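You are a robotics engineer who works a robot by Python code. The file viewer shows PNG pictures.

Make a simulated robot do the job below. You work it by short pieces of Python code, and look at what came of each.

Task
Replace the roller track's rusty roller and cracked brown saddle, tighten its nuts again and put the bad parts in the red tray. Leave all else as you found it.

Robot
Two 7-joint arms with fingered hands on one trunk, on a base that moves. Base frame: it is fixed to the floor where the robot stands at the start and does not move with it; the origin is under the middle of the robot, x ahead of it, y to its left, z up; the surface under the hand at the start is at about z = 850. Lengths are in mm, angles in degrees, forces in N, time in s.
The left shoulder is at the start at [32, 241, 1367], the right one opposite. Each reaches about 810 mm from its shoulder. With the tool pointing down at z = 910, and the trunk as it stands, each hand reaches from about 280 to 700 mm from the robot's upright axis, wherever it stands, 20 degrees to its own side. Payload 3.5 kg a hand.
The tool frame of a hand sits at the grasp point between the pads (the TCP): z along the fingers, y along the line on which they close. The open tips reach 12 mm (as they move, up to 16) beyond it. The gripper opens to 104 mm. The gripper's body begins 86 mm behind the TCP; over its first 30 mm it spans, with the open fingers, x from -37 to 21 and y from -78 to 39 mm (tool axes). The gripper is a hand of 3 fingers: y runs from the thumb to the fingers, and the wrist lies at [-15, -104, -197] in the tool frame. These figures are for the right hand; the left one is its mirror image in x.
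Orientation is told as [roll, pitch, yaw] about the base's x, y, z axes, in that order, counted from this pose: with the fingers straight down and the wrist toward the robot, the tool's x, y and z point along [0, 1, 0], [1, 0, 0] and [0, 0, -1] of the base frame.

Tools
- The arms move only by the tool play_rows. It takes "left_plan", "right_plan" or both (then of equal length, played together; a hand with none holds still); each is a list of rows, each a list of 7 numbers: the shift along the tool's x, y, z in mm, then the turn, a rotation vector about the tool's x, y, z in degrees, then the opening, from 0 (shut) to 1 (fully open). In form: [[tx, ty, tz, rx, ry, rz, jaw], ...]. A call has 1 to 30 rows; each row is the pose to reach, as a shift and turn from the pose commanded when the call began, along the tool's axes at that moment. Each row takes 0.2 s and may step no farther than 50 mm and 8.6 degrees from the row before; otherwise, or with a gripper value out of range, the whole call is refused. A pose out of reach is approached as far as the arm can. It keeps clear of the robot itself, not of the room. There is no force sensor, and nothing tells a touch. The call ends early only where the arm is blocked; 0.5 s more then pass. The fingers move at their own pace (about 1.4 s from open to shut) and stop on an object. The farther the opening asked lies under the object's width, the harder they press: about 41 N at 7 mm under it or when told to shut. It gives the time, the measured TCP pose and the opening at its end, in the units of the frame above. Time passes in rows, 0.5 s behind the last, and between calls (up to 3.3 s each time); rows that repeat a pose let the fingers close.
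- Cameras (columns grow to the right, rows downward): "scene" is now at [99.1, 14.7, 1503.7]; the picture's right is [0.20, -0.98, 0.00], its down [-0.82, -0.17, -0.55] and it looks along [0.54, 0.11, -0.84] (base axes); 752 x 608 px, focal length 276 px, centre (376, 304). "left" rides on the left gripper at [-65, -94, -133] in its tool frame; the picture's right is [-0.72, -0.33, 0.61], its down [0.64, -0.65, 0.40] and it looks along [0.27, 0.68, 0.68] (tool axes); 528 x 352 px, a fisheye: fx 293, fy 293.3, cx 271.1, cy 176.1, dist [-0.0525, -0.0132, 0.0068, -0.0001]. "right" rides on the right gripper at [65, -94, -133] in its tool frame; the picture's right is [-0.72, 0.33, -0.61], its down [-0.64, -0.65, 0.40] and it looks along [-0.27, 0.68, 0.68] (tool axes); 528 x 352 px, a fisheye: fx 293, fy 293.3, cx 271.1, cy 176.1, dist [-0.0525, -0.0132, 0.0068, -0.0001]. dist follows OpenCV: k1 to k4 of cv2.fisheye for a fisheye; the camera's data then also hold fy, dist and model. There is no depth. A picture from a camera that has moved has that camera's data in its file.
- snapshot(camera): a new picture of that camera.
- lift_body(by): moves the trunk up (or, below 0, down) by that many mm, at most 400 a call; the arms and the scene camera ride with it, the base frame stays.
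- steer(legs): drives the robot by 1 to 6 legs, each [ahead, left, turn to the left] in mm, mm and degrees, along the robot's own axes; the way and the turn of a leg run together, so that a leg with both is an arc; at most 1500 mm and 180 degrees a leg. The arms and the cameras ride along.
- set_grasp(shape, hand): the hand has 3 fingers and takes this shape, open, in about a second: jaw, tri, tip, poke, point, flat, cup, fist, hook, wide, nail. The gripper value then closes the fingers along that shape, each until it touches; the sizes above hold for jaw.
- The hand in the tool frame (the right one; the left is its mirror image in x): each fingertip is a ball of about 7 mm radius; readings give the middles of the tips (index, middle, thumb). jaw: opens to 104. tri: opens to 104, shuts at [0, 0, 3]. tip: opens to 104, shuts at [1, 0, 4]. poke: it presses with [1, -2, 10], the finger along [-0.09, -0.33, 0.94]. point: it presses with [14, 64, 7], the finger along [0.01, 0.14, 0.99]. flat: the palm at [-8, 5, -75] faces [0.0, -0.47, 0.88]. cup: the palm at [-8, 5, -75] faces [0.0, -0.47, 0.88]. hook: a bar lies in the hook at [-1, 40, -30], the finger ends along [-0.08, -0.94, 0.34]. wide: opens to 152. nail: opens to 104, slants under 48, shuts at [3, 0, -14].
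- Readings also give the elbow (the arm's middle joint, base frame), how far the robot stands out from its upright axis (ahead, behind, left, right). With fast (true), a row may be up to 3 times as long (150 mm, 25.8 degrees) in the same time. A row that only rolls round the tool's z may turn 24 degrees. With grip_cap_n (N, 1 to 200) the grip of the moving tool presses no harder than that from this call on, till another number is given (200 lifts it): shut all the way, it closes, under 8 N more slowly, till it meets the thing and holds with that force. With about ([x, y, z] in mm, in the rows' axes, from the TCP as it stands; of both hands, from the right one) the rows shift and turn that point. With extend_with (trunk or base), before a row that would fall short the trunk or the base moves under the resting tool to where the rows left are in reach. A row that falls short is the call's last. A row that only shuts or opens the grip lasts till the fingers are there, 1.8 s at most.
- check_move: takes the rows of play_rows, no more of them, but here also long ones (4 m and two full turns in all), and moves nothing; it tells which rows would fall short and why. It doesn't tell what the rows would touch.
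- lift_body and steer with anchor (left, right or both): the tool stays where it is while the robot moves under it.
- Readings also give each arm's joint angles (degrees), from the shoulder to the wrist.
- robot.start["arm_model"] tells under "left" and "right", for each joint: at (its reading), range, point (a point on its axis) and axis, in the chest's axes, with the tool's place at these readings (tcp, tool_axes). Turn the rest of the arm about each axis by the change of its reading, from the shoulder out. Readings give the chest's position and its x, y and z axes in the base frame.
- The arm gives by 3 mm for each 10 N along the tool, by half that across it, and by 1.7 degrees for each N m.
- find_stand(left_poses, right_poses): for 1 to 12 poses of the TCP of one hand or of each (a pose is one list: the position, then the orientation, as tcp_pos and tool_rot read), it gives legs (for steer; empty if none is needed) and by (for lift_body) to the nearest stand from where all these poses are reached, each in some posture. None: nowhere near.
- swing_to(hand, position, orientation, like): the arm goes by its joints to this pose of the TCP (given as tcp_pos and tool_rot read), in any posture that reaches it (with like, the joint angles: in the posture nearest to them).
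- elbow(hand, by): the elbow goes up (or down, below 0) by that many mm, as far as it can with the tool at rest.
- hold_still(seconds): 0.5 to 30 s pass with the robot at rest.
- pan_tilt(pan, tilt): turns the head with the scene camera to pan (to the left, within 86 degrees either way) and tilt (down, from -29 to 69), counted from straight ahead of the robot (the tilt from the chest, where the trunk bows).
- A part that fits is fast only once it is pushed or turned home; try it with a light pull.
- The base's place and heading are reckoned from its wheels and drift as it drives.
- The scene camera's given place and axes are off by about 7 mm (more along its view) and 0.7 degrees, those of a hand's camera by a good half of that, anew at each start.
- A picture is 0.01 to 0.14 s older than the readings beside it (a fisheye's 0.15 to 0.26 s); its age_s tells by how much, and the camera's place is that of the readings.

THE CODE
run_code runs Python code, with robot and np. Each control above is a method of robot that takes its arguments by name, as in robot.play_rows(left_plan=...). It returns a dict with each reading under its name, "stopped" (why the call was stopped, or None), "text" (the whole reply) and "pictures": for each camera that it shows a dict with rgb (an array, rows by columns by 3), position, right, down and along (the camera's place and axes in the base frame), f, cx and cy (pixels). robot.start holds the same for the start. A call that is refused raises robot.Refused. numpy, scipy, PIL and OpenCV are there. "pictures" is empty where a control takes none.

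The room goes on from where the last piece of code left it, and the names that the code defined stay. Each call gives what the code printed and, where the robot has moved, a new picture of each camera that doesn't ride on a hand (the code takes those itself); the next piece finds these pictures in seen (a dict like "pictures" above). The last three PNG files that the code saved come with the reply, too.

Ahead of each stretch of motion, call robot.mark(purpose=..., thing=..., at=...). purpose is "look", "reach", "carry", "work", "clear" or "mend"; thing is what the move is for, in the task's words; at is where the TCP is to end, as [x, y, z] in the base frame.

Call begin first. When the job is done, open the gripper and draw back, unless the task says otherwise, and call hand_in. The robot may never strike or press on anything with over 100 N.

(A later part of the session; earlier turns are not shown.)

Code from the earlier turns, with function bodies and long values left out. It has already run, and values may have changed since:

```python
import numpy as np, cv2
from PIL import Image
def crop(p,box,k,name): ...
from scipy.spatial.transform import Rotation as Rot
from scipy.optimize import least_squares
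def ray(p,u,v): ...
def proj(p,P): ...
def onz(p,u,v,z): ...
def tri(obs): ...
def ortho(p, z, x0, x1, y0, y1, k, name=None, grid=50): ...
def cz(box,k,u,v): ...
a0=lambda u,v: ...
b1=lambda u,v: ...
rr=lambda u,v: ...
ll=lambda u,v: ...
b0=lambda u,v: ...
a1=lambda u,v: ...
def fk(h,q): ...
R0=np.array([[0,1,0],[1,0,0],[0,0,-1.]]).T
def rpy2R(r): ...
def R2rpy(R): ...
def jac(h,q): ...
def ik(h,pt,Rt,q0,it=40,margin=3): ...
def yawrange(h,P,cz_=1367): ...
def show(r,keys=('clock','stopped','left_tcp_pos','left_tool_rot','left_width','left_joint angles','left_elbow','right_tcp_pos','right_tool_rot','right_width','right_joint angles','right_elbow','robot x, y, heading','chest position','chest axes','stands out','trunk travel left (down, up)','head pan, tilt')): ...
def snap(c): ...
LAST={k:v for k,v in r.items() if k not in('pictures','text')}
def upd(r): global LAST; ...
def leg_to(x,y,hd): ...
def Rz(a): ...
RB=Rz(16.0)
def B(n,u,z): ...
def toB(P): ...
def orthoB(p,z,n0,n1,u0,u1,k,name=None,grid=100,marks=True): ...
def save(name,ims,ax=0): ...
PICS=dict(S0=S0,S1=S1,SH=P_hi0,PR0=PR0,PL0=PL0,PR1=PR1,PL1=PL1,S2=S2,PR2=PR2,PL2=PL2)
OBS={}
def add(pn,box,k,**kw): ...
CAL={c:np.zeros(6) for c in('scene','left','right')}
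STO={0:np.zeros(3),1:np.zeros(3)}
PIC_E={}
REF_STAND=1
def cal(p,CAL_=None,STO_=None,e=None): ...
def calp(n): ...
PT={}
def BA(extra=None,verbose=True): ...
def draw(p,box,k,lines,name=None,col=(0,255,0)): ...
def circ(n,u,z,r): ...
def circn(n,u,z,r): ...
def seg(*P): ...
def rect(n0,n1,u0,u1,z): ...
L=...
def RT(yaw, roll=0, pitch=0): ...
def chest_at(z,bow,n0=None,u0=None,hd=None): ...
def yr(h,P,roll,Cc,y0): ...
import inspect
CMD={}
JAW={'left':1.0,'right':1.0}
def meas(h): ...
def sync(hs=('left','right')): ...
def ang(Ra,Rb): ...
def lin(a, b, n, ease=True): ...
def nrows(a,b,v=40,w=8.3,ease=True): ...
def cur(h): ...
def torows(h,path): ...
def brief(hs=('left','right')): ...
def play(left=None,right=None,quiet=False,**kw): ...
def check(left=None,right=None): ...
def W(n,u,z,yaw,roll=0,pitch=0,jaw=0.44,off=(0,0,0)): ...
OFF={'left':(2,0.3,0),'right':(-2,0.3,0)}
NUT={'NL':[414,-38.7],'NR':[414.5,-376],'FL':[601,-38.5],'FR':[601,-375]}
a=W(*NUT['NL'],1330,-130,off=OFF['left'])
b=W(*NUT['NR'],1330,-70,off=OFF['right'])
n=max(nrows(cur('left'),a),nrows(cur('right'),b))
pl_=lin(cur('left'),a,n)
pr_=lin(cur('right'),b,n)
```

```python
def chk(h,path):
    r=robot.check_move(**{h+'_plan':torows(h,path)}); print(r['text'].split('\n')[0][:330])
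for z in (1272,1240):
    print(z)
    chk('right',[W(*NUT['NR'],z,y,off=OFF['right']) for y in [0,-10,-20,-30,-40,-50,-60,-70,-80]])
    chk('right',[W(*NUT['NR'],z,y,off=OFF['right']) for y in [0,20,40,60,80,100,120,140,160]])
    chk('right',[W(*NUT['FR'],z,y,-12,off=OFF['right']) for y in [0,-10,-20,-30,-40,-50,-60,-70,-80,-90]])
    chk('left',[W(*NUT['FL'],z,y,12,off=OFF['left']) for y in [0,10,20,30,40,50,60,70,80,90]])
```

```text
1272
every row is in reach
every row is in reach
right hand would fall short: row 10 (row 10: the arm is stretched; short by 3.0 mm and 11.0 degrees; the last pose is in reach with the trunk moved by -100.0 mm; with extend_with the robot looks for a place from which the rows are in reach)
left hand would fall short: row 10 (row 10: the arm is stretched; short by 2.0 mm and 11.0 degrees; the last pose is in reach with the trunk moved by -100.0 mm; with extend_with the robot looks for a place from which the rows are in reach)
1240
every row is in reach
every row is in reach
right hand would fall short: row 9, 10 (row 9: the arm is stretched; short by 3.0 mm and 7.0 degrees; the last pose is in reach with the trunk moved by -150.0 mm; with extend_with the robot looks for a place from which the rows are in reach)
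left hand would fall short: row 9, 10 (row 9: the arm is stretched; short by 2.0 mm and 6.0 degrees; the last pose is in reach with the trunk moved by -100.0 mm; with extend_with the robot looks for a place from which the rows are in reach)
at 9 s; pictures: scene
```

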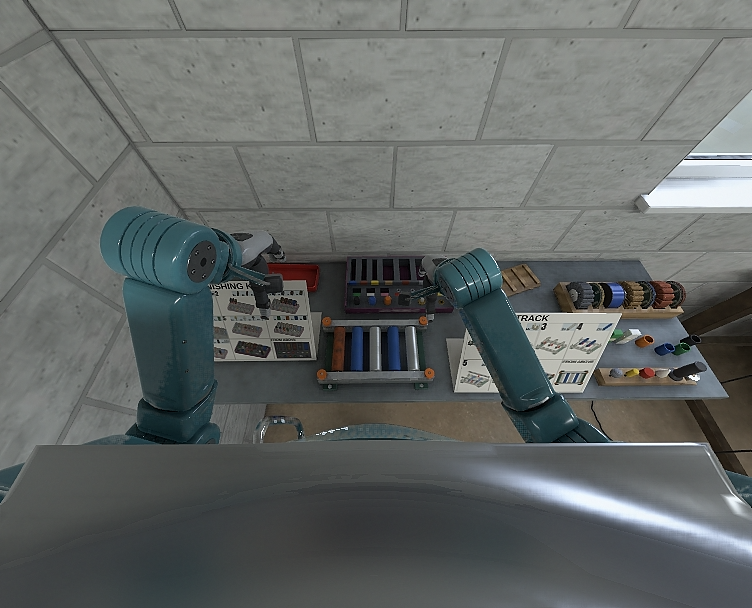

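```python
a=W(*NUT['NL'],1320,-130,off=OFF['left']); b=W(*NUT['NR'],1310,-40,off=OFF['right'])
n=max(nrows(cur('left'),a),nrows(cur('right'),b))
robot.mark(purpose='reach',thing='near nuts',at=B(*NUT['NR'],990).round().tolist())
play(lin(cur('left'),a,n),lin(cur('right'),b,n))
PICS['PR3']=snap('right'); PICS['PL3']=snap('left')
r=upd(robot.lift_body(by=-320)); show(r); sync(); brief()
PICS['PR4']=snap('right'); PICS['PL4']=snap('left'); PICS['S4']=snap('scene')
def pair(name,*ns,k=1): 
    ims=[cv2.resize(PICS[n]['rgb'],None,fx=k,fy=k,interpolation=cv2.INTER_CUBIC) for n in ns]
    save(name,[(255*(i/255.)**0.75).astype(np.uint8) for i in ims],1)
pair('a.png','PL3','PR3',k=1.5); pair('b.png','PL4','PR4',k=1.5)
```

```text
t 13.5
  left B [ 413.3  -37.  1320.6] rot [ 0.0e+00  1.0e-01 -1.3e+02] err [0.7 0.2 0.6] [ 0.08 -0.06  0.  ] w 45.5 tips [[-5.6, 30.0, 4.2], [10.7, 29.9, 4.0], [0.3, -31.7, 2.7]]
  right B [ 415.  -374.1 1309.4] rot [  0.1   0.4 -40.3] err [-0.6  0.2 -0.6] [ 0.33  0.24 -0.3 ] w 44.6 tips [[6.6, 30.1, 5.0], [-10.9, 30.5, 3.8], [-0.3, -30.1, 2.4]]
clock 18.0
stopped None
left_tcp_pos [408.1, 78.5, 1000.5]
left_tool_rot [0.0, 0.1, -113.9]
left_width 45.5
left_joint angles [40.4, 36.5, -41.1, 101.6, 89.6, -101.6, -78.8]
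left_elbow [206.7, 263.8, 1141.1]
right_tcp_pos [501.5, -245.7, 988.5]
right_tool_rot [0.1, 0.3, -24.2]
right_width 45.4
right_joint angles [6.3, 4.2, -32.6, 130.6, -32.8, -115.0, 54.5]
right_elbow [263.7, -398.9, 1026.1]
robot x, y, heading [114.9, -182.1, 15.7]
chest position [133.9, -176.5, 1328.6]
chest axes [[0.9612, 0.2712, -0.051], [-0.2716, 0.9624, 0.0], [0.049, 0.0139, 0.9987]]
stands out [489.0, 240.0, 482.0, 318.0]
trunk travel left (down, up) [-420.0, 334.0]
head pan, tilt [0.1, 57.9]
  left B [ 413.9  -37.  1000.5] rot [ 0.000e+00  1.000e-01 -1.299e+02] err [0. 0. 0.] [0. 0. 0.] w 45.5 tips [[-5.6, 30.0, 4.2], [10.7, 29.9, 4.0], [0.3, -31.7, 2.7]]
  right B [ 414.3 -374.4  988.5] rot [  0.1   0.3 -40.2] err [0. 0. 0.] [0. 0. 0.] w 45.4 tips [[5.8, 30.5, 4.8], [-10.9, 30.5, 3.8], [0.2, -30.7, 2.8]]
at 18 s; pictures: scene, a.png, b.png
```

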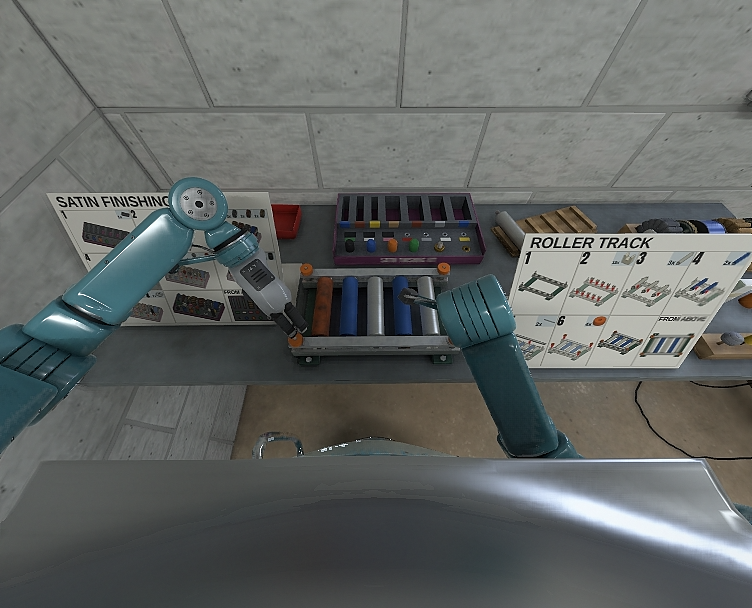

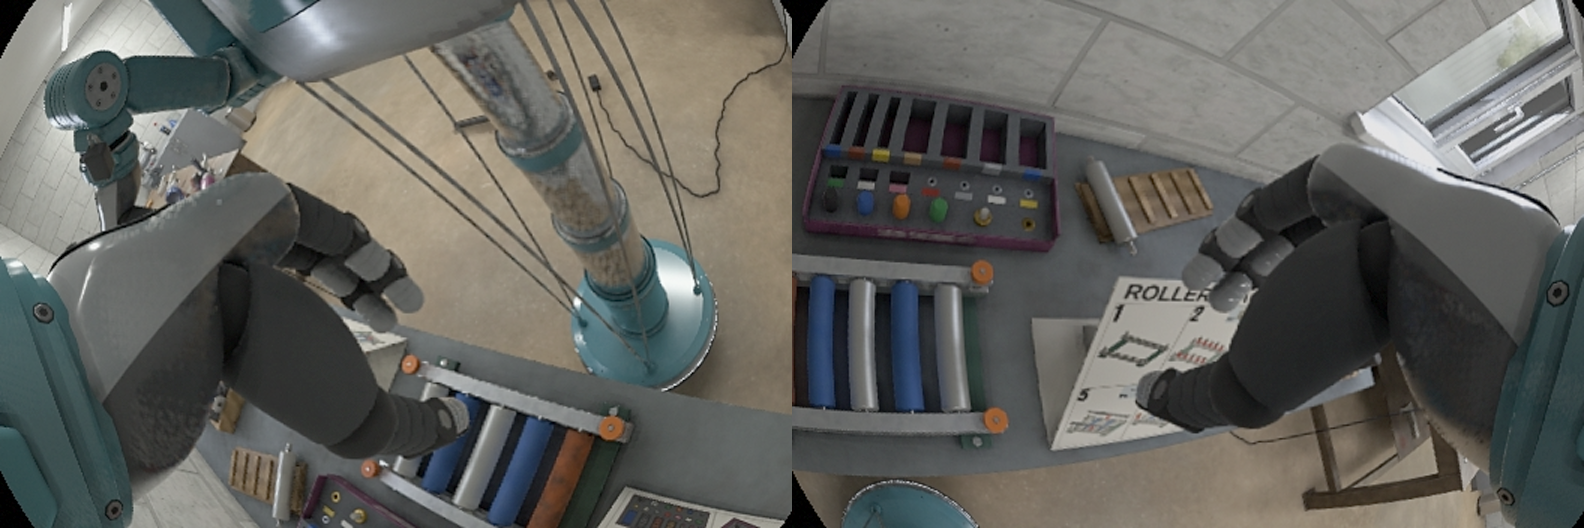

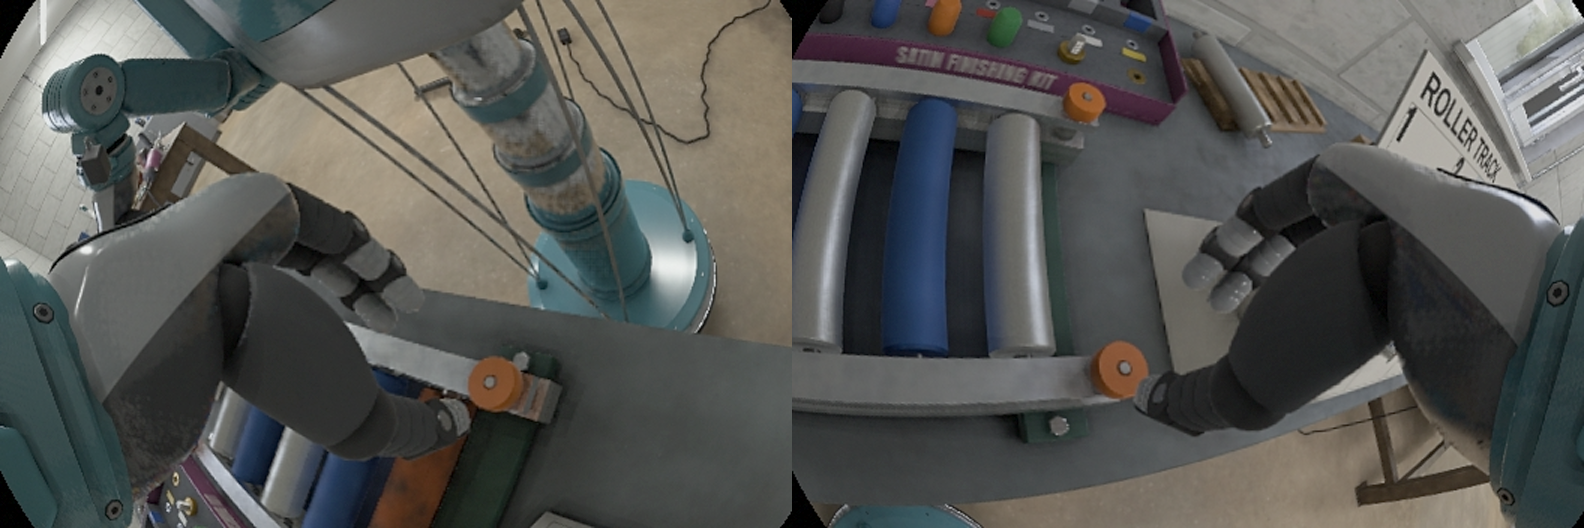

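```python
from scipy.ndimage import map_coordinates, gaussian_filter
from scipy.spatial import ConvexHull
def orange(p):
    im=p['rgb'].astype(float); return (im[...,0]-im[...,2])
def nutfit(p,top,r=15,h=12,sr=3.0,ret=False):
    O=orange(p); top=np.asarray(top,float); sh=np.zeros(2); gr=0
    pts=np.r_[circ(0,0,0,r),circ(0,0,-h,r)]+top; uv=proj(p,pts); hull=uv[ConvexHull(uv).vertices]
    hull=np.r_[hull,hull[:1]]; s=np.r_[0,np.cumsum(np.linalg.norm(np.diff(hull,axis=0),axis=1))]; t=np.linspace(0,s[-1],49)[:-1]
    f=lambda t:np.c_[np.interp(t%s[-1],s,hull[:,0]),np.interp(t%s[-1],s,hull[:,1])]
    X=f(t); T=f(t+1)-f(t-1); N=np.c_[T[:,1],-T[:,0]]; N/=np.linalg.norm(N,axis=1)[:,None]
    if ((X-X.mean(0))*N).sum()<0: N=-N
    for it in range(4):
        d=np.arange(-sr,sr+.01,.25); Q=X[:,None]+sh+N[:,None]*(d[None,:,None]+gr)
        V=map_coordinates(O,[Q[...,1],Q[...,0]],order=1,mode='nearest')
        hi=V[:,:3].mean(1); lo=V[:,-3:].mean(1); ok=(hi-lo>0.5*np.percentile(hi,70))&(Q[...,0].min(1)>0)&(Q[...,1].min(1)>0)&(Q[...,0].max(1)<O.shape[1]-1)&(Q[...,1].max(1)<O.shape[0]-1)
        if ok.sum()<14: return None
        e=-sr+((V-lo[:,None])/np.maximum(hi-lo,1)[:,None]).clip(0,1)[:,:-1].sum(1)*.25-.125
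        A=np.c_[N,np.ones(len(N))][ok]; so=least_squares(lambda x:A@x-e[ok],np.zeros(3),loss='soft_l1',f_scale=.2)
        sh+=so.x[:2]; gr+=so.x[2]
    return proj(p,top)+sh,sh,gr,int(ok.sum()),float(np.sqrt(np.mean(so.fun**2)))
ims=[]
for n in PICS:
    for f in NUT:
        p=calp(n); uv=proj(p,PT[f])
        if not(5<uv[0]<p['rgb'].shape[1]-5 and 5<uv[1]<p['rgb'].shape[0]-5): continue
        o=nutfit(p,PT[f])
        if o: print(n,f,o[1].round(2),'grow %.2f n %d rms %.2f'%o[2:])
def around(n,Pb,half,k,L=()):
    p=calp(n); uv=proj(p,B(*Pb)).round().astype(int); return draw(p,(uv[0]-half,uv[1]-half,uv[0]+half,uv[1]+half),k,L)
save('a.png',[around('PL4',toB(PT['NL']),40,8),around('PR4',toB(PT['NR']),40,8)],1)
save('b.png',[around('PR4',toB(PT['FR']),40,8),around('S4',toB(PT['FR']),40,8)],1)
```

```text
S0 NL [-0.21 -0.04] grow -0.37 n 48 rms 0.15
S0 NR [2.88 0.32] grow -1.09 n 39 rms 1.41
S0 FL [-0.44 -0.58] grow -0.25 n 48 rms 0.14
S0 FR [ 0.75 -0.78] grow -0.31 n 48 rms 0.30
S1 NL [-0.25 -0.28] grow -0.43 n 48 rms 0.15
S1 NR [-0.61  0.99] grow -4.58 n 47 rms 0.93
S1 FL [-0.94 -0.54] grow -0.35 n 48 rms 0.13
S1 FR [-0.07 -1.43] grow -0.25 n 48 rms 0.22
SH NL [-0.16 -0.64] grow -0.27 n 48 rms 0.17
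SH NR [-0.43 -1.29] grow -0.05 n 30 rms 0.42
SH FL [-0.54 -0.55] grow -0.16 n 48 rms 0.12
SH FR [-2.99  2.15] grow -1.39 n 36 rms 0.88
PR0 NL [-0.45 -0.18] grow -0.52 n 48 rms 0.22
PR0 FR [4.09 4.05] grow -1.92 n 36 rms 0.99
PL0 NL [-0.63  0.17] grow -0.57 n 48 rms 0.24
PL0 NR [-0.61 -1.57] grow -1.09 n 44 rms 0.70
PL0 FL [-1.19 -0.47] grow -0.40 n 48 rms 0.13
PR1 NL [ 0.03 -0.35] grow -0.29 n 48 rms 0.13
PR1 NR [ 1.   -0.51] grow -0.67 n 48 rms 0.31
PR1 FL [ 0.01 -1.04] grow -0.41 n 48 rms 0.15
PR1 FR [ 1.01 -0.75] grow -0.53 n 48 rms 0.25
PL1 NL [-0.63 -0.27] grow -0.21 n 48 rms 0.10
PL1 NR [ 0.24 -1.15] grow -0.42 n 48 rms 0.33
PL1 FL [-0.68 -0.64] grow -0.26 n 48 rms 0.14
PL1 FR [-0.31 -1.32] grow -0.36 n 48 rms 0.31
S2 NL [-0.2  -0.09] grow -0.03 n 48 rms 0.09
S2 NR [ 0.31 -0.36] grow -0.08 n 48 rms 0.13
S2 FL [-0.37 -0.44] grow -0.03 n 48 rms 0.07
S2 FR [ 0.31 -0.69] grow -0.27 n 48 rms 0.28
PR2 NR [0.44 0.57] grow -0.40 n 48 rms 0.23
PR2 FL [-0.16 -0.77] grow -0.44 n 48 rms 0.23
PR2 FR [ 1.56 -0.39] grow -0.74 n 48 rms 0.25
PL2 NL [-0.25 -0.38] grow -0.22 n 48 rms 0.11
PL2 FL [-0.57 -0.56] grow -0.30 n 48 rms 0.14
PL2 FR [ 0.03 -1.5 ] grow -0.56 n 48 rms 0.34
PR3 NR [ 1.89 -0.96] grow -0.31 n 48 rms 0.16
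PR3 FR [ 2.69 -1.7 ] grow -0.55 n 48 rms 0.21
PL3 NL [-3.71 -0.85] grow -0.31 n 48 rms 0.08
PR4 NR [ 3.42 -1.19] grow -0.39 n 35 rms 0.43
PR4 FR [ 2.58 -1.01] grow -0.50 n 39 rms 0.16
PL4 NR [ 2.14 -1.86] grow -1.26 n 24 rms 1.38
PL4 FR [ 3.15 -1.13] grow -0.04 n 21 rms 0.42
S4 NL [-0.41  0.27] grow -0.38 n 38 rms 0.29
S4 NR [-0.92 -0.24] grow -0.57 n 39 rms 1.30
S4 FL [-0.51 -0.76] grow -0.31 n 48 rms 0.14
S4 FR [ 0.99 -1.08] grow -0.48 n 48 rms 0.24
at 18 s; pictures: a.png, b.png
```

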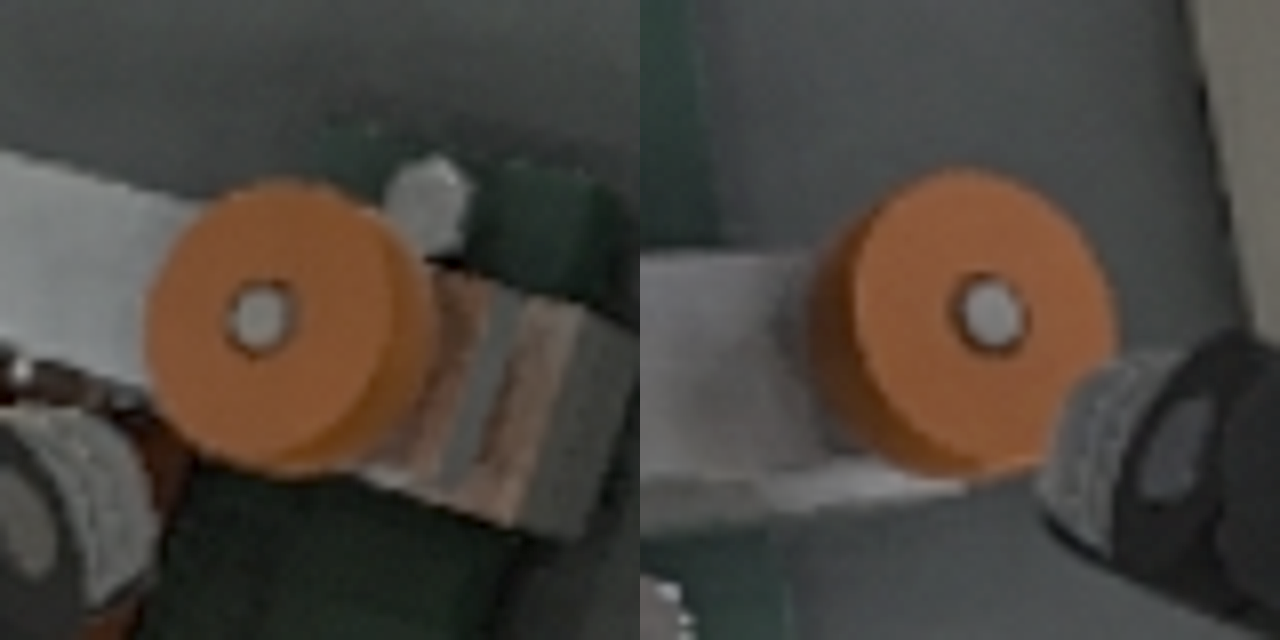

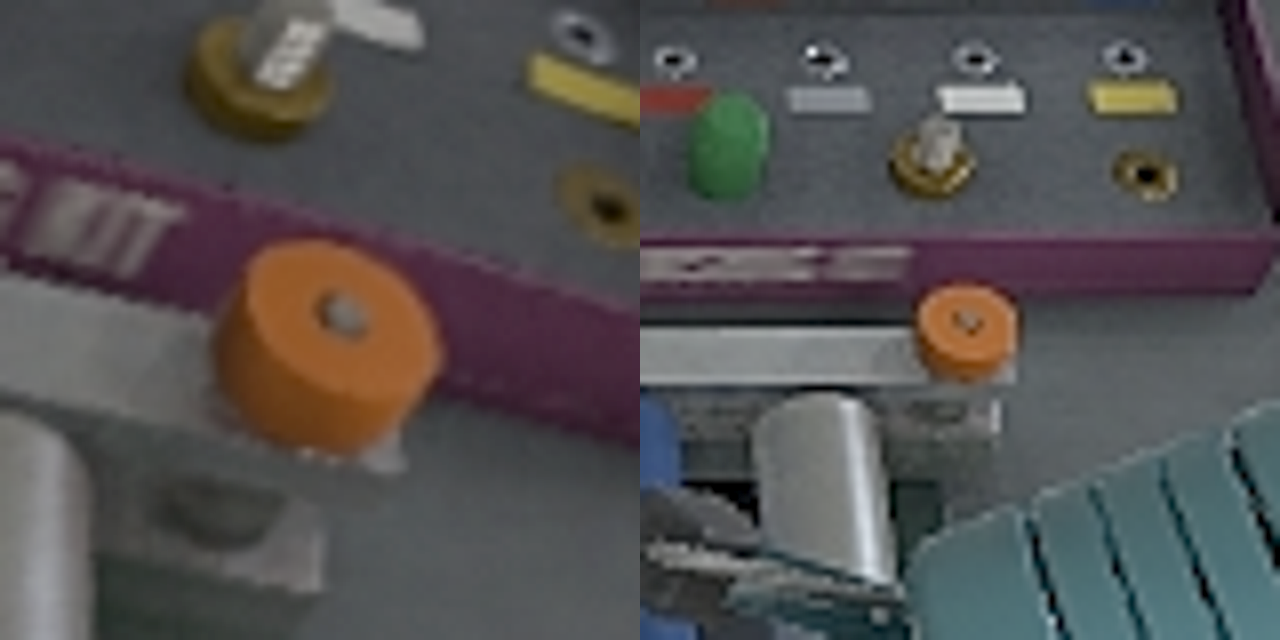

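```python
def patch(p,P,half,k=2,ax=None):
    ax=(RB[:,0],RB[:,1]) if ax is None else ax
    s=np.arange(-half*k,half*k+1)/k; A,Bb=np.meshgrid(s,s,indexing='ij')
    X=np.asarray(P)+A[...,None]*ax[0]+Bb[...,None]*ax[1]; uv=proj(p,X).astype(np.float32)
    H,Wd=p['rgb'].shape[:2]
    ok=uv[...,0].min()>1 and uv[...,1].min()>1 and uv[...,0].max()<Wd-2 and uv[...,1].max()<H-2 and (np.asarray(P)-p['position'])@p['along']>0
    return cv2.remap(np.ascontiguousarray(p['rgb']).astype(np.float32),uv[...,0],uv[...,1],cv2.INTER_CUBIC),ok,A,Bb
def holefit(p,P):
    P=np.array(P,float)
    for it in range(6):
        im,ok,A,Bb=patch(p,P,12)
        if not ok: return None
        O=im[...,0]-im[...,2]; rr_=np.hypot(A,Bb); ring=(rr_>8)&(rr_<11); bg=np.median(O[ring])
        if bg<40: return None
        w=np.clip(0.85*bg-O,0,0.6*bg)*(rr_<8)
        if w.sum()<1e-3: return None
        P=P+RB@np.array([(w*A).sum(),(w*Bb).sum(),0])/w.sum()
    if np.percentile(O[ring],3)<0.6*bg: return None
    return proj(p,P)
def res_mm(p,P): 
    d=np.asarray(P)-p['position']; return np.linalg.norm(d)/p['f']
def match(pa,Pa,pb,Pb,half,sr=8,ax=None):
    k=2; ax_=(RB[:,0],RB[:,1]) if ax is None else ax
    A,ok,_,_=patch(pa,Pa,half+4,k,ax); Bm,ok2,_,_=patch(pb,Pb,half+sr,k,ax)
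    if not(ok and ok2): return None
    ra,rb=res_mm(pa,Pa),res_mm(pb,Pb)
    if rb>ra: A=cv2.GaussianBlur(A,(0,0),0.6*k*np.sqrt(rb**2-ra**2)+.01)
    A=A[4*k:-4*k,4*k:-4*k]
    M=cv2.matchTemplate(Bm,A,cv2.TM_CCOEFF_NORMED); i,j=np.unravel_index(M.argmax(),M.shape)
    if not(0<i<M.shape[0]-1 and 0<j<M.shape[1]-1): return None
    di=.5*(M[i-1,j]-M[i+1,j])/(M[i-1,j]-2*M[i,j]+M[i+1,j]); dj=.5*(M[i,j-1]-M[i,j+1])/(M[i,j-1]-2*M[i,j]+M[i,j+1])
    X=np.asarray(Pb)+((i+di)/k-sr)*ax_[0]+((j+dj)/k-sr)*ax_[1]
    return proj(pb,X),M[i,j]
def addholes(names,fs=('NL','NR','FL','FR')):
    for n in names:
        for f in fs:
            uv=holefit(calp(n),PT[f])
            if uv is not None: OBS[(n,f)]=(uv,0.3)
addholes(PICS)
save('a.png',[orthoB(calp(n),883.6,660,820,-500,-70,2.8,grid=50,marks=False) for n in ('PR3','PR2')])
print([k for k,v in OBS.items() if v[1]==0.3])
```

```text
[('PR1', 'FL'), ('PR1', 'FR'), ('PR1', 'NL'), ('PR1', 'NR'), ('PL1', 'FL'), ('PL1', 'FR'), ('PL1', 'NL'), ('PL1', 'NR'), ('PR2', 'FL'), ('PR2', 'FR'), ('PR2', 'NR'), ('PL2', 'FL'), ('PL2', 'FR'), ('PL2', 'NL'), ('S2', 'FL'), ('S2', 'FR'), ('S2', 'NL'), ('S2', 'NR'), ('S0', 'NL'), ('S0', 'FL'), ('S0', 'FR'), ('S1', 'NL'), ('S1', 'FL'), ('S1', 'FR'), ('PR0', 'NL'), ('PL0', 'NL'), ('PL0', 'FL'), ('SH', 'NL'), ('SH', 'FL'), ('PR3', 'NR'), ('PR3', 'FR'), ('PL3', 'NL'), ('PR4', 'NR'), ('PR4', 'FR'), ('PL4', 'NL'), ('S4', 'FL'), ('S4', 'FR')]
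at 18 s; pictures: a.png
```

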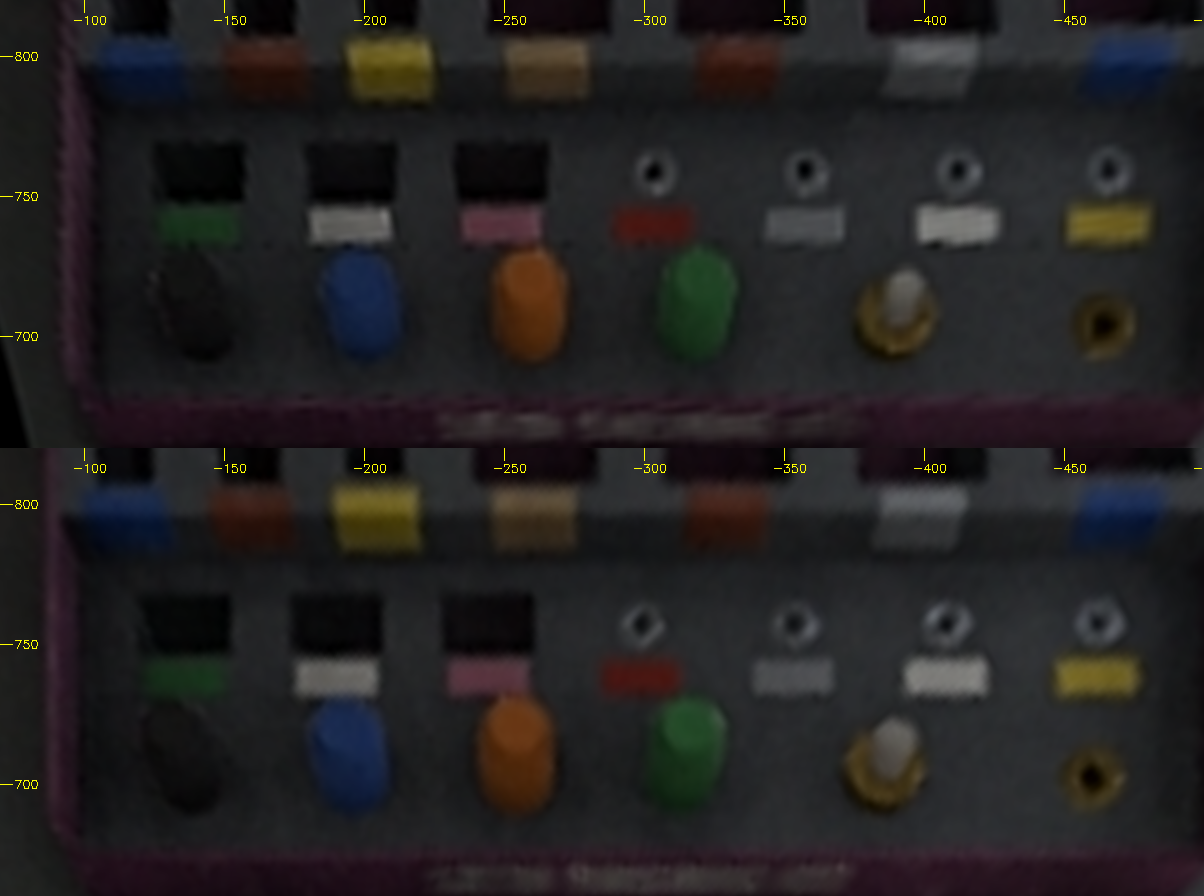

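```python
FEAT={} # name: (ref pic, half, axes)
def newfeat(f,ref,P,half,ax=None):
    PT[f]=np.array(P,float); FEAT[f]=(ref,half,ax); OBS[(ref,f)]=(proj(calp(ref),PT[f]),0.3)
def autom(names,feats=None,thr=0.85,sr=9):
    for f,(ref,half,ax) in FEAT.items():
        if feats and f not in feats: continue
        pa=calp(ref); d=ray(pa,*OBS[(ref,f)][0]); nrm=np.array([0,0,1.]) if ax is None else np.cross(*ax)
        Pa=pa['position']+d*((PT[f]-pa['position'])@nrm)/(d@nrm)
        for n in names:
            if n==ref: continue
            pb=calp(n); v=pb['position']-PT[f]
            if abs(v@nrm)/np.linalg.norm(v)<0.35 or np.sign(v@nrm)!=np.sign((pa['position']-PT[f])@nrm): continue
            m=match(pa,Pa,pb,PT[f],half,sr,ax)
            if m and m[1]>thr: OBS[(n,f)]=(m[0],0.3)
for f,(n,u) in dict(ky=(746,-462),kw=(746,-408),kg=(746,-354),kp=(748,-245),kw2=(748,-191),kgr=(748,-137)).items(): newfeat(f,'PR2',B(n,u,883.6),17)
for k in [k for k in OBS if k[1] in('ring','bL','bR')]: del OBS[k]
newfeat('ring','PR2',PT['ring'],14); newfeat('bL','PR0',PT['bL'],9); newfeat('bR','PR4',onz(calp('PR4'),*cz((0,0),1.5,1058-792,426),863),9)
# features printed on the boards
def boardfeats(pref,ref,P0,P1,us,ts,half):
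    e=(P1-P0); e=e-RB[:,1]*(e@RB[:,1]); Lh=np.linalg.norm(e); e/=Lh
    for i,u in enumerate(us):
        for j,t in enumerate(ts):
            P=P0+e*t*Lh+RB[:,1]*u; im,ok,_,_=patch(calp(ref),P,half,2,(e,RB[:,1]))
            if ok and im.std()>18: newfeat(f'{pref}{i}{j}',ref,P,half,(e,RB[:,1]))
boardfeats('lb','PR1',PT['LBR'],PT['LTR'],(50,130),(0.15,0.45,0.75),26)
boardfeats('rb','S4',PT['RBL'],PT['RTL'],(-60,-160,-260),(0.25,0.65,0.9),28)
autom(PICS)
import re
src=inspect.getsource(BA) if False else None
ESIG=np.array([.6,.6,.6,.15,.15,.15])
def BA(extra=None,verbose=True,only=None):
    cnt={}
    for _,f in OBS: cnt[f]=cnt.get(f,0)+1
    feats=sorted(f for f in cnt if cnt[f]>=2); pn=sorted({n for n,f in OBS if f in feats})
    for f in feats:
        if f not in PT: PT[f]=tri([(calp(n),*o[0]) for (n,g),o in OBS.items() if g==f])[0]
    sts=[k for k in sorted({PICS[n]['stand'] for n in pn}) if k!=REF_STAND]; cams=['scene','left','right']
    x=np.concatenate([CAL[c] for c in cams]+[STO.get(k,np.zeros(3)) for k in sts]+[PIC_E.get(n,np.zeros(6)) for n in pn]+[PT[f] for f in feats])
    fi={f:i for i,f in enumerate(feats)}; iS=18; iE=iS+3*len(sts); iP=iE+6*len(pn)
    by={n:[(fi[f],o[0],o[1]) for (m,f),o in OBS.items() if m==n and f in fi] for n in pn}
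    by={n:(np.array([a for a,_,_ in v]),np.array([b for _,b,_ in v]),np.array([c for _,_,c in v])) for n,v in by.items()}
    def un(x):
        S={k:x[iS+3*j:iS+3*j+3] for j,k in enumerate(sts)}; S[REF_STAND]=np.zeros(3)
        return {c:x[6*i:6*i+6] for i,c in enumerate(cams)},S,{n:x[iE+6*j:iE+6*j+6] for j,n in enumerate(pn)},x[iP:].reshape(-1,3)
    sig=np.concatenate([[4,4,6,.45,.45,.45]]+[[2.5,2.5,3.5,.27,.27,.27]]*2+[[6,6,.6]]*len(sts)+[ESIG*(0.5 if PICS[n]['cam']=='scene' else 1) for n in pn]+[[300]*3]*len(feats))
    for it in range(8):
        C,S,E,P=un(x); H=np.diag(1/sig**2); g=x/sig**2; g[iP:]=0
        for j,n in enumerate(pn):
            idx,uv,sg=by[n]; p=PICS[n]; pc=cal(p,C,S,E[n]); u0=proj(pc,P[idx]); J=np.zeros((len(idx),2,len(x))); ci=6*cams.index(p['cam'])
            for a in range(6):
                d=np.zeros(6); d[a]=1e-3; J[:,:,ci+a]=J[:,:,iE+6*j+a]=(proj(cal(p,C,S,E[n]+d),P[idx])-u0)/1e-3
            if p['stand'] in sts:
                for a in range(3):
                    S2_=dict(S); S2_[p['stand']]=S[p['stand']]+np.eye(3)[a]*1e-3; J[:,:,iS+3*sts.index(p['stand'])+a]=(proj(cal(p,C,S2_,E[n]),P[idx])-u0)/1e-3
            for a in range(3): J[np.arange(len(idx)),:,iP+3*idx+a]=(proj(pc,P[idx]+np.eye(3)[a]*1e-3)-u0)/1e-3
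            d=(u0-uv)/sg[:,None]; w=1/(1+(d**2).sum(1)/(6 if it>2 else 100)); Jw=(J*(np.sqrt(w)/sg)[:,None,None]).reshape(-1,len(x)); H+=Jw.T@Jw; g+=Jw.T@(d*np.sqrt(w)[:,None]).ravel()
        x=x-np.linalg.solve(H,g)
    C,S,E,P=un(x); CAL.update(C); STO.update(S); PIC_E.update(E); PT.update({f:P[i] for f,i in fi.items()})
    sd=np.sqrt(np.diag(np.linalg.inv(H))); global PSD; PSD={f:sd[iP+3*i:iP+3*i+3] for f,i in fi.items()}
    if verbose:
        for i,c in enumerate(cams): print(c,CAL[c].round(2),sd[6*i:6*i+6].round(2))
        print({k:v.round(2) for k,v in STO.items()})
        for n in pn:
            if only is not None and n not in only: continue
            idx,uv,sg=by[n]; d=proj(calp(n),P[idx])-uv; print(n,len(idx),'med %.2f'%np.median(np.linalg.norm(d,axis=1)),'E',E[n].round(2),[feats[i] for i,e in zip(idx,d) if np.abs(e).max()>1.3])
np.set_printoptions(suppress=True,linewidth=160)
BA(verbose=False); autom(PICS); addholes(PICS); BA()
def pts(*fs):
    for f in fs: print(f,toB(PT[f]).round(1),PSD.get(f,np.zeros(3)).round(1))
pts('NL','NR','FL','FR','bL','bR','LBR','LTR','Lf','Rf','RTL','RBL','ky','kgr')
```

```text
scene [ 1.71 -1.55  6.95 -0.83  0.24  0.14] [0.92 1.38 1.66 0.08 0.09 0.11]
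left [ 0.01 -3.19 -2.1  -0.13 -0.08 -0.22] [1.34 1.06 1.5  0.13 0.12 0.13]
right [ 0.67  5.43 -2.07 -0.41  0.04 -0.12] [1.23 1.14 1.51 0.12 0.11 0.12]
{0: array([ 3.9 , -5.73, -0.52]), 1: array([0., 0., 0.])}
PL0 9 med 0.17 E [ 0.04 -0.18  0.06  0.08  0.05 -0.01] []
PL1 19 med 0.09 E [-0.02  0.12 -0.24 -0.02  0.05 -0.03] []
PL2 17 med 0.09 E [-0.11 -0.11  0.1   0.02 -0.06  0.08] []
PL3 2 med 0.98 E [-0.07  0.06  0.03 -0.14 -0.11 -0.1 ] ['NR']
PL4 1 med 0.04 E [ 0.16 -0.08 -0.01  0.02  0.04 -0.02] []
PR0 4 med 0.14 E [ 0.04  0.06  0.15 -0.03 -0.01 -0.  ] []
PR1 20 med 0.10 E [ 0.07  0.12 -0.3  -0.1   0.08 -0.  ] []
PR2 20 med 0.08 E [-0.37  0.14  0.62 -0.03  0.06 -0.  ] []
PR3 13 med 0.08 E [ 0.18  0.04 -0.47  0.   -0.13 -0.06] []
PR4 8 med 0.04 E [ 0.11 -0.04 -0.06  0.03  0.    0.04] []
S0 20 med 0.08 E [ 0.03 -0.05  0.06  0.01  0.   -0.03] []
S1 22 med 0.10 E [-0.06 -0.01  0.   -0.02 -0.03  0.01] []
S2 18 med 0.10 E [0.05 0.   0.02 0.01 0.04 0.01] []
S4 15 med 0.07 E [-0.01  0.04 -0.01  0.   -0.    0.02] []
SH 17 med 0.08 E [ 0.01  0.   -0.06 -0.02 -0.    0.  ] []
NL [412.6 -42.2 927.4] [0.6 0.7 2.2]
NR [ 412.9 -378.9  927.7] [0.9 1.  2.4]
FL [599.  -41.9 927.8] [0.9 0.9 2.3]
FR [ 599.5 -378.   928. ] [1.2 1.1 2.3]
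bL [389.9 -60.2 865.4] [0.7 0.7 2.4]
bR [ 389.3 -359.4  867.8] [0.9 0.9 2.6]
LBR [484.1  -6.3 854.3] [1.2 1.  3. ]
LTR [ 634.4   -5.7 1115.2] [1.4 1.1 2.3]
Lf [674.5  -5.9 854.6] [2.8 2.2 5.2]
Rf [ 560.8 -468.3  855.1] [2.8 2.1 4.8]
RTL [ 522.2 -470.4 1113.4] [2.9 2.3 3.7]
RBL [ 368.4 -465.2  862.1] [2.2 2.5 3.7]
ky [ 743.2 -464.4  884.2] [1.8 1.4 2.7]
kgr [ 744.6 -140.9  885.8] [1.6 1.2 2.9]
at 18 s; pictures: none, as the robot has not moved
```

```python
def tipsW(p,h=None):
    h=h or p['cam']; s=p['state']; return np.array(s[h+'_tcp_pos'])+np.array(s[h+'_fingertips'])@rpy2R(s[h+'_tool_rot']).T
def ball(p,C,r=7):
    d=C-p['position']; d/=np.linalg.norm(d); a=np.cross(d,[0,0,1.]); a/=np.linalg.norm(a); b=np.cross(d,a); t=np.linspace(0,2*np.pi,40)
    return (C+r*(np.cos(t)[:,None]*a+np.sin(t)[:,None]*b))@RB
def tipview(n,box,k):
    p=cal(PICS[n]); return draw(p,box,k,[ball(p,C) for C in tipsW(p)]+[(ball(PICS[n],C)*0+0,(0,0,0)) for C in []])
save('a.png',[tipview('PL4',(220,150,330,300),6),tipview('PR4',(215,150,325,300),6)],1)
```

```text
at 18 s; pictures: a.png
```

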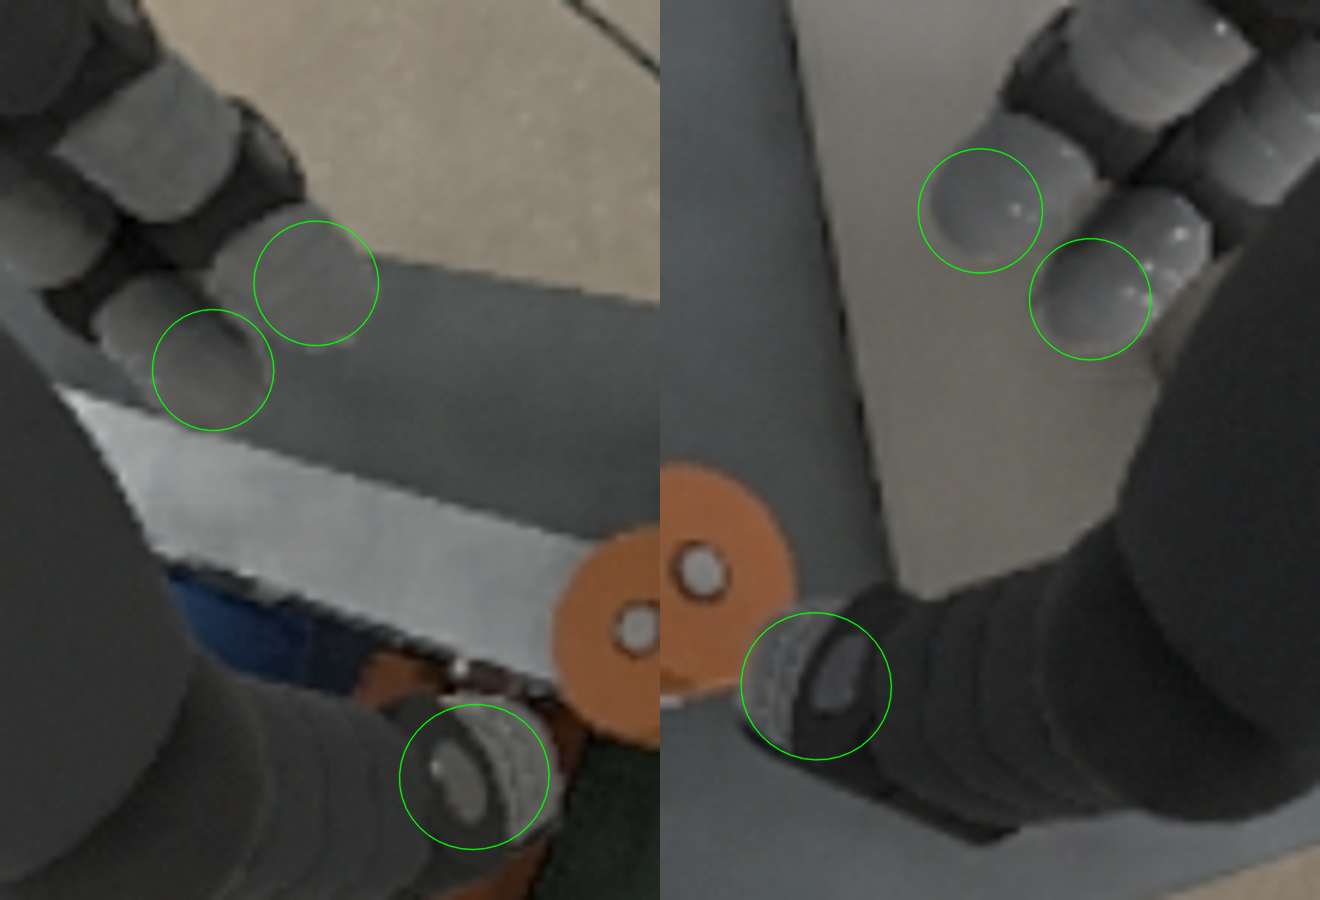

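```python
for f in NUT: NUT[f]=toB(PT[f])[:2].tolist()
ZG=928.5
a=W(*NUT['NL'],ZG,-130,off=OFF['left']); b=W(*NUT['NR'],ZG,-40,off=OFF['right'])
robot.mark(purpose='reach',thing='near nuts',at=b[0].round().tolist())
play(lin(cur('left'),a,6),lin(cur('right'),b,6))
PICS['PR5']=snap('right'); PICS['PL5']=snap('left')
new=['PR5','PL5']; addholes(new); autom(new); BA(only=new); pts('NL','NR')
pair('a.png','PL5','PR5',k=1.5)
save('b.png',[tipview('PL5',(220,150,330,300),6),tipview('PR5',(215,150,325,300),6)],1)
print(LAST['left_joint angles'],LAST['right_joint angles'],LAST['right_elbow'])
```

```text
t 19.6
  left B [410.9 -41.  929.1] rot [  -0.1    0.1 -129.9] err [-0.4 -0.3  0.6] [0.14 0.01 0.1 ] w 45.5 tips [[-5.6, 30.0, 4.2], [10.7, 29.9, 4.0], [0.3, -31.7, 2.7]]
  right B [ 414.9 -377.   930. ] rot [ -0.1  -0.1 -39.8] err [0.9 0.2 1.5] [-0.14 -0.01  0.2 ] w 45.4 tips [[5.8, 30.5, 4.8], [-10.9, 30.5, 3.8], [0.2, -30.7, 2.8]]
scene [ 1.81 -1.42  6.79 -0.83  0.23  0.14] [0.91 1.37 1.64 0.08 0.09 0.11]
left [-0.34 -3.08 -1.96 -0.15 -0.06 -0.24] [1.31 1.01 1.49 0.12 0.12 0.12]
right [ 0.61  5.61 -1.92 -0.4   0.04 -0.13] [1.22 1.12 1.48 0.12 0.11 0.12]
{0: array([ 3.72, -5.71, -0.52]), 1: array([0., 0., 0.])}
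PL5 1 med 0.09 E [-0.57 -0.14  0.04  0.03 -0.11  0.02] []
PR5 3 med 0.10 E [ 0.13  0.12 -0.32  0.    0.01 -0.07] []
NL [412.8 -41.9 926.5] [0.6 0.6 2.1]
NR [ 413. -379.  927.] [0.9 0.9 2.2]
[35.3, 34.5, -44.6, 94.2, 83.2, -95.2, -87.5] [0.2, 6.5, -32.1, 123.2, -32.0, -102.8, 61.1] [232.9, -419.4, 1026.1]
at 20 s; pictures: scene, a.png, b.png
```

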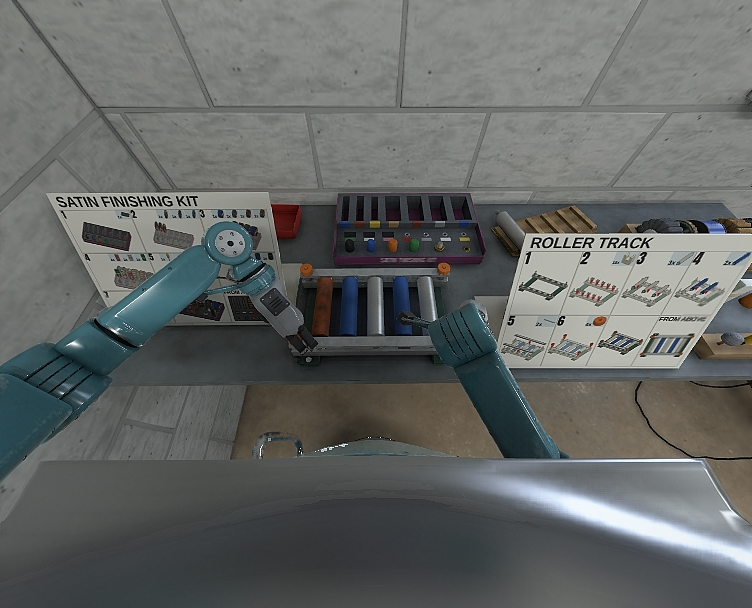

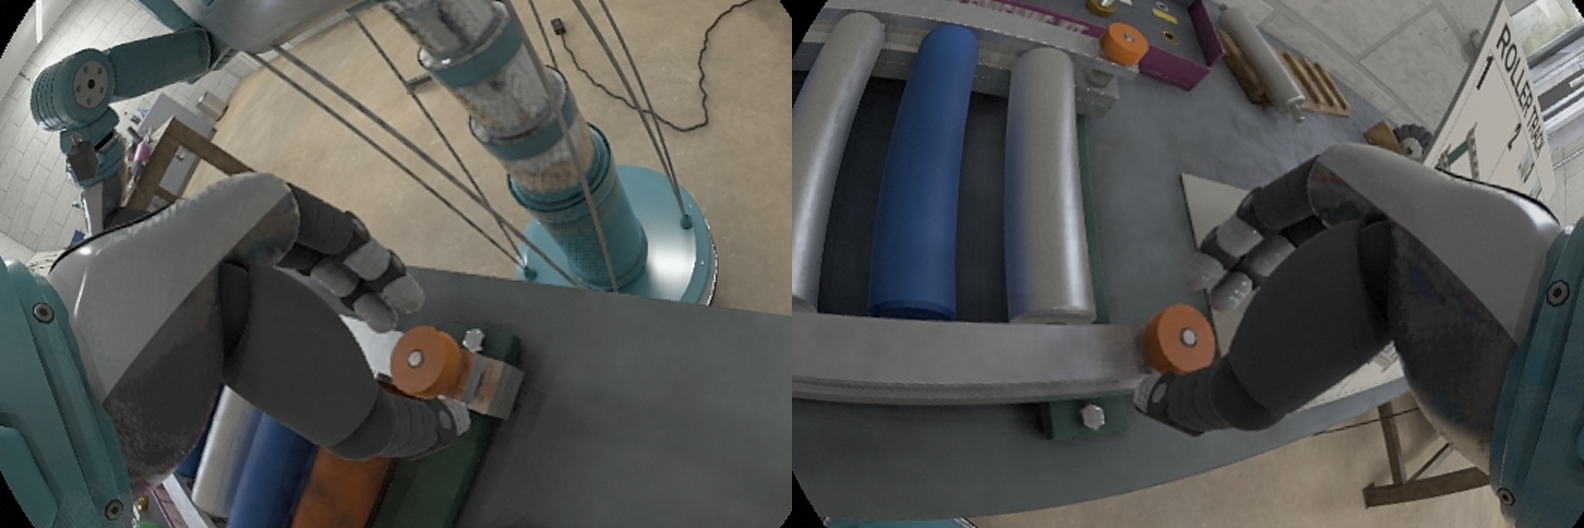

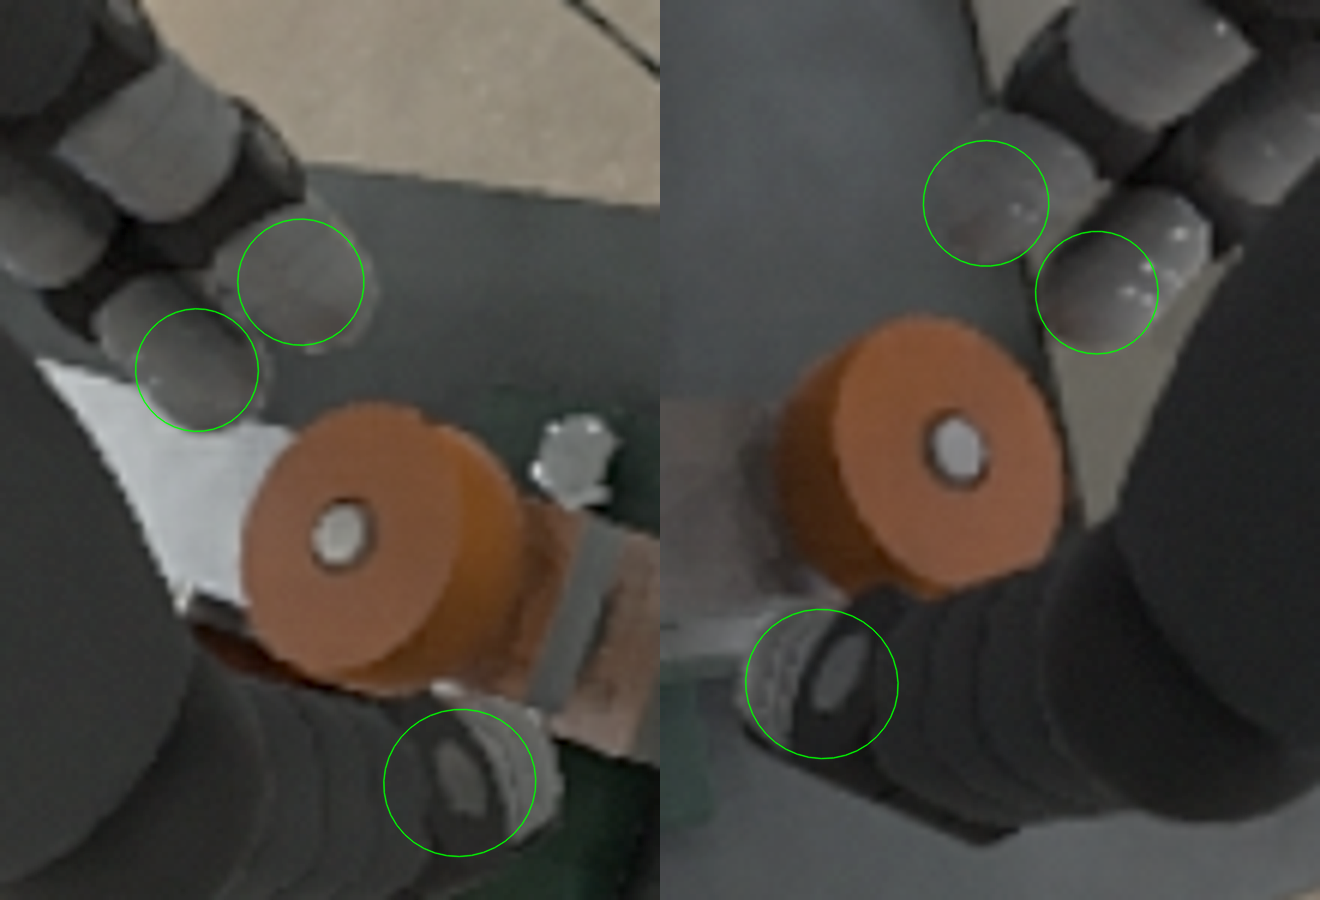

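```python
for n in ('PL2','PL3','PL4','PL5','PR2','PR3','PR4','PR5'):
    p=PICS[n]; h=p['cam']; s=p['state']; R=rpy2R(s[h+'_tool_rot']); print(n,(R.T@(p['position']-s[h+'_tcp_pos'])).round(1),(R.T@p['along']).round(4),(R.T@p['right']).round(4))
rr_=robot.snapshot(camera='left'); print(rr_.keys(), rr_['pictures']['left']['position'],PICS['PL5']['position'])
for h in ('left','right'):
    p,R,_,_=fk(h,LAST[h+'_joint angles']); C=np.array(LAST['chest axes']).T; c=np.array(LAST['chest position']); print(h,toB(C@p+c).round(1),R2rpy(RB.T@C@R).round(2))
```

```text
PL2 [ -64.3  -94.7 -132.3] [0.2672 0.6854 0.6775] [-0.7205 -0.3247  0.6127]
PL3 [ -65.4  -95.5 -132.4] [0.2689 0.6834 0.6787] [-0.7187 -0.3268  0.6138]
PL4 [ -64.9  -95.7 -132.7] [0.2697 0.6838 0.6781] [-0.7201 -0.3244  0.6134]
PL5 [ -65.3  -94.9 -130. ] [0.2684 0.6835 0.6788] [-0.7192 -0.3266  0.6131]
PR2 [  65.8  -95.2 -133.5] [-0.2687  0.6834  0.6787] [-0.7194  0.326  -0.6132]
PR3 [  63.6  -93.8 -132.1] [-0.2671  0.6853  0.6776] [-0.7179  0.3275 -0.6143]
PR4 [  65.5  -94.5 -134.2] [-0.2685  0.6827  0.6796] [-0.719   0.3274 -0.613 ]
PR5 [  65.3  -93.9 -132.2] [-0.2701  0.6824  0.6792] [-0.7193  0.3259 -0.6136]
dict_keys(['stopped', 'text', 'taken', 'pictures']) [ 385.1  186.8 1059.4] [ 385.1  186.8 1059.4]
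left [410.3 -40.9 928.6] [  -0.13    0.02 -129.8 ]
right [ 415.3 -377.2  930.6] [ -0.11  -0.1  -39.86]
at 20 s; pictures: none, as the robot has not moved
```

```python
MOUNT={'right':(np.array([65.1,-94.5,-132.7]),np.array([[-.7190,.3267,-.6134],[0,0,0],[-.2686,.6837,.6786]]))}
m=MOUNT['right'][1]; m[1]=np.cross(m[2],m[0])
MOUNT['left']=(MOUNT['right'][0]*[-1,1,1],np.array([[-.7190,-.3267,.6134],[0,0,0],[.2686,.6837,.6786]])); m=MOUNT['left'][1]; m[1]=np.cross(m[2],m[0])
def fuse(p):
    h=p['cam']
    if h=='scene' or 'state' not in p or p.get('fused'): return p
    s=p['state']; R=rpy2R(s[h+'_tool_rot']); t=np.array(s[h+'_tcp_pos'])
    Rc=np.array([p['right'],p['down'],p['along']]).T; Rt=Rc@MOUNT[h][1]; U,_,Vt=np.linalg.svd(Rt+R); Rm=U@Vt
    tc=p['position']-Rt@MOUNT[h][0]; tm=(tc+t)/2
    p['tool']=(tm,Rm); p['position']=tm+Rm@MOUNT[h][0]; A=Rm@MOUNT[h][1].T; p['right'],p['down'],p['along']=A[:,0],A[:,1],A[:,2]; p['fused']=True
    return p
for n in PICS: fuse(PICS[n])
def shot(h,name):
    PICS[name]=fuse(snap(h)); return PICS[name]
def tipsW(p,h=None):
    h=h or p['cam']; t,R=p['tool']; return t+np.array(p['state'][h+'_fingertips'])@R.T
ESIG=np.array([.55,.55,.55,.08,.08,.08])
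BA(only=[]); pts('NL','NR','FL','FR')
for f in NUT: NUT[f]=toB(PT[f])[:2].tolist()
ZG=927.5
a=W(*NUT['NL'],ZG,-130,off=OFF['left']); b=W(*NUT['NR'],ZG,-40,off=OFF['right'])
J=lambda w,j:(w[0],w[1],j)
robot.mark(purpose='work',thing='near nuts: unscrew',at=b[0].round().tolist())
play([a,J(a,.2)],[b,J(b,.2)])
shot('left','PL6'); shot('right','PR6')
save('b.png',[tipview('PL6',(220,150,330,300),6),tipview('PR6',(215,150,325,300),6)],1)
```

```text
scene [ 1.66 -1.48  6.74 -0.86  0.26  0.14] [0.86 1.28 1.57 0.06 0.07 0.08]
left [ 0.03 -3.51 -2.14 -0.17 -0.07 -0.22] [1.27 0.96 1.44 0.1  0.1  0.09]
right [ 0.64  5.67 -2.2  -0.42  0.05 -0.15] [1.17 1.03 1.42 0.09 0.09 0.09]
{0: array([ 3.66, -5.7 , -0.49]), 1: array([0., 0., 0.])}
NL [412.2 -42.1 927. ] [0.4 0.5 2.1]
NR [ 412.7 -379.   927.2] [0.7 0.8 2.1]
FL [599.  -41.7 927. ] [0.8 0.7 2.2]
FR [ 599.5 -378.2  927.3] [0.9 0.8 2.1]
t 21.3
  left B [410.5 -40.1 926.7] rot [   0.     0.  -129.9] err [-0.4  0.5 -0.8] [0.  0.  0.1] w 21.1 tips [[-6.8, 17.4, 3.9], [10.9, 17.6, 4.2], [-1.6, -17.9, 2.5]]
  right B [ 415.7 -374.5  928.8] rot [  0.1  -0.2 -39.7] err [1.9 2.8 1.3] [-0.05 -0.22  0.3 ] w 18.8 tips [[8.1, 11.8, 3.3], [-12.1, 18.5, 4.2], [-0.2, -17.0, 1.8]]
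at 21 s; pictures: scene, b.png
```

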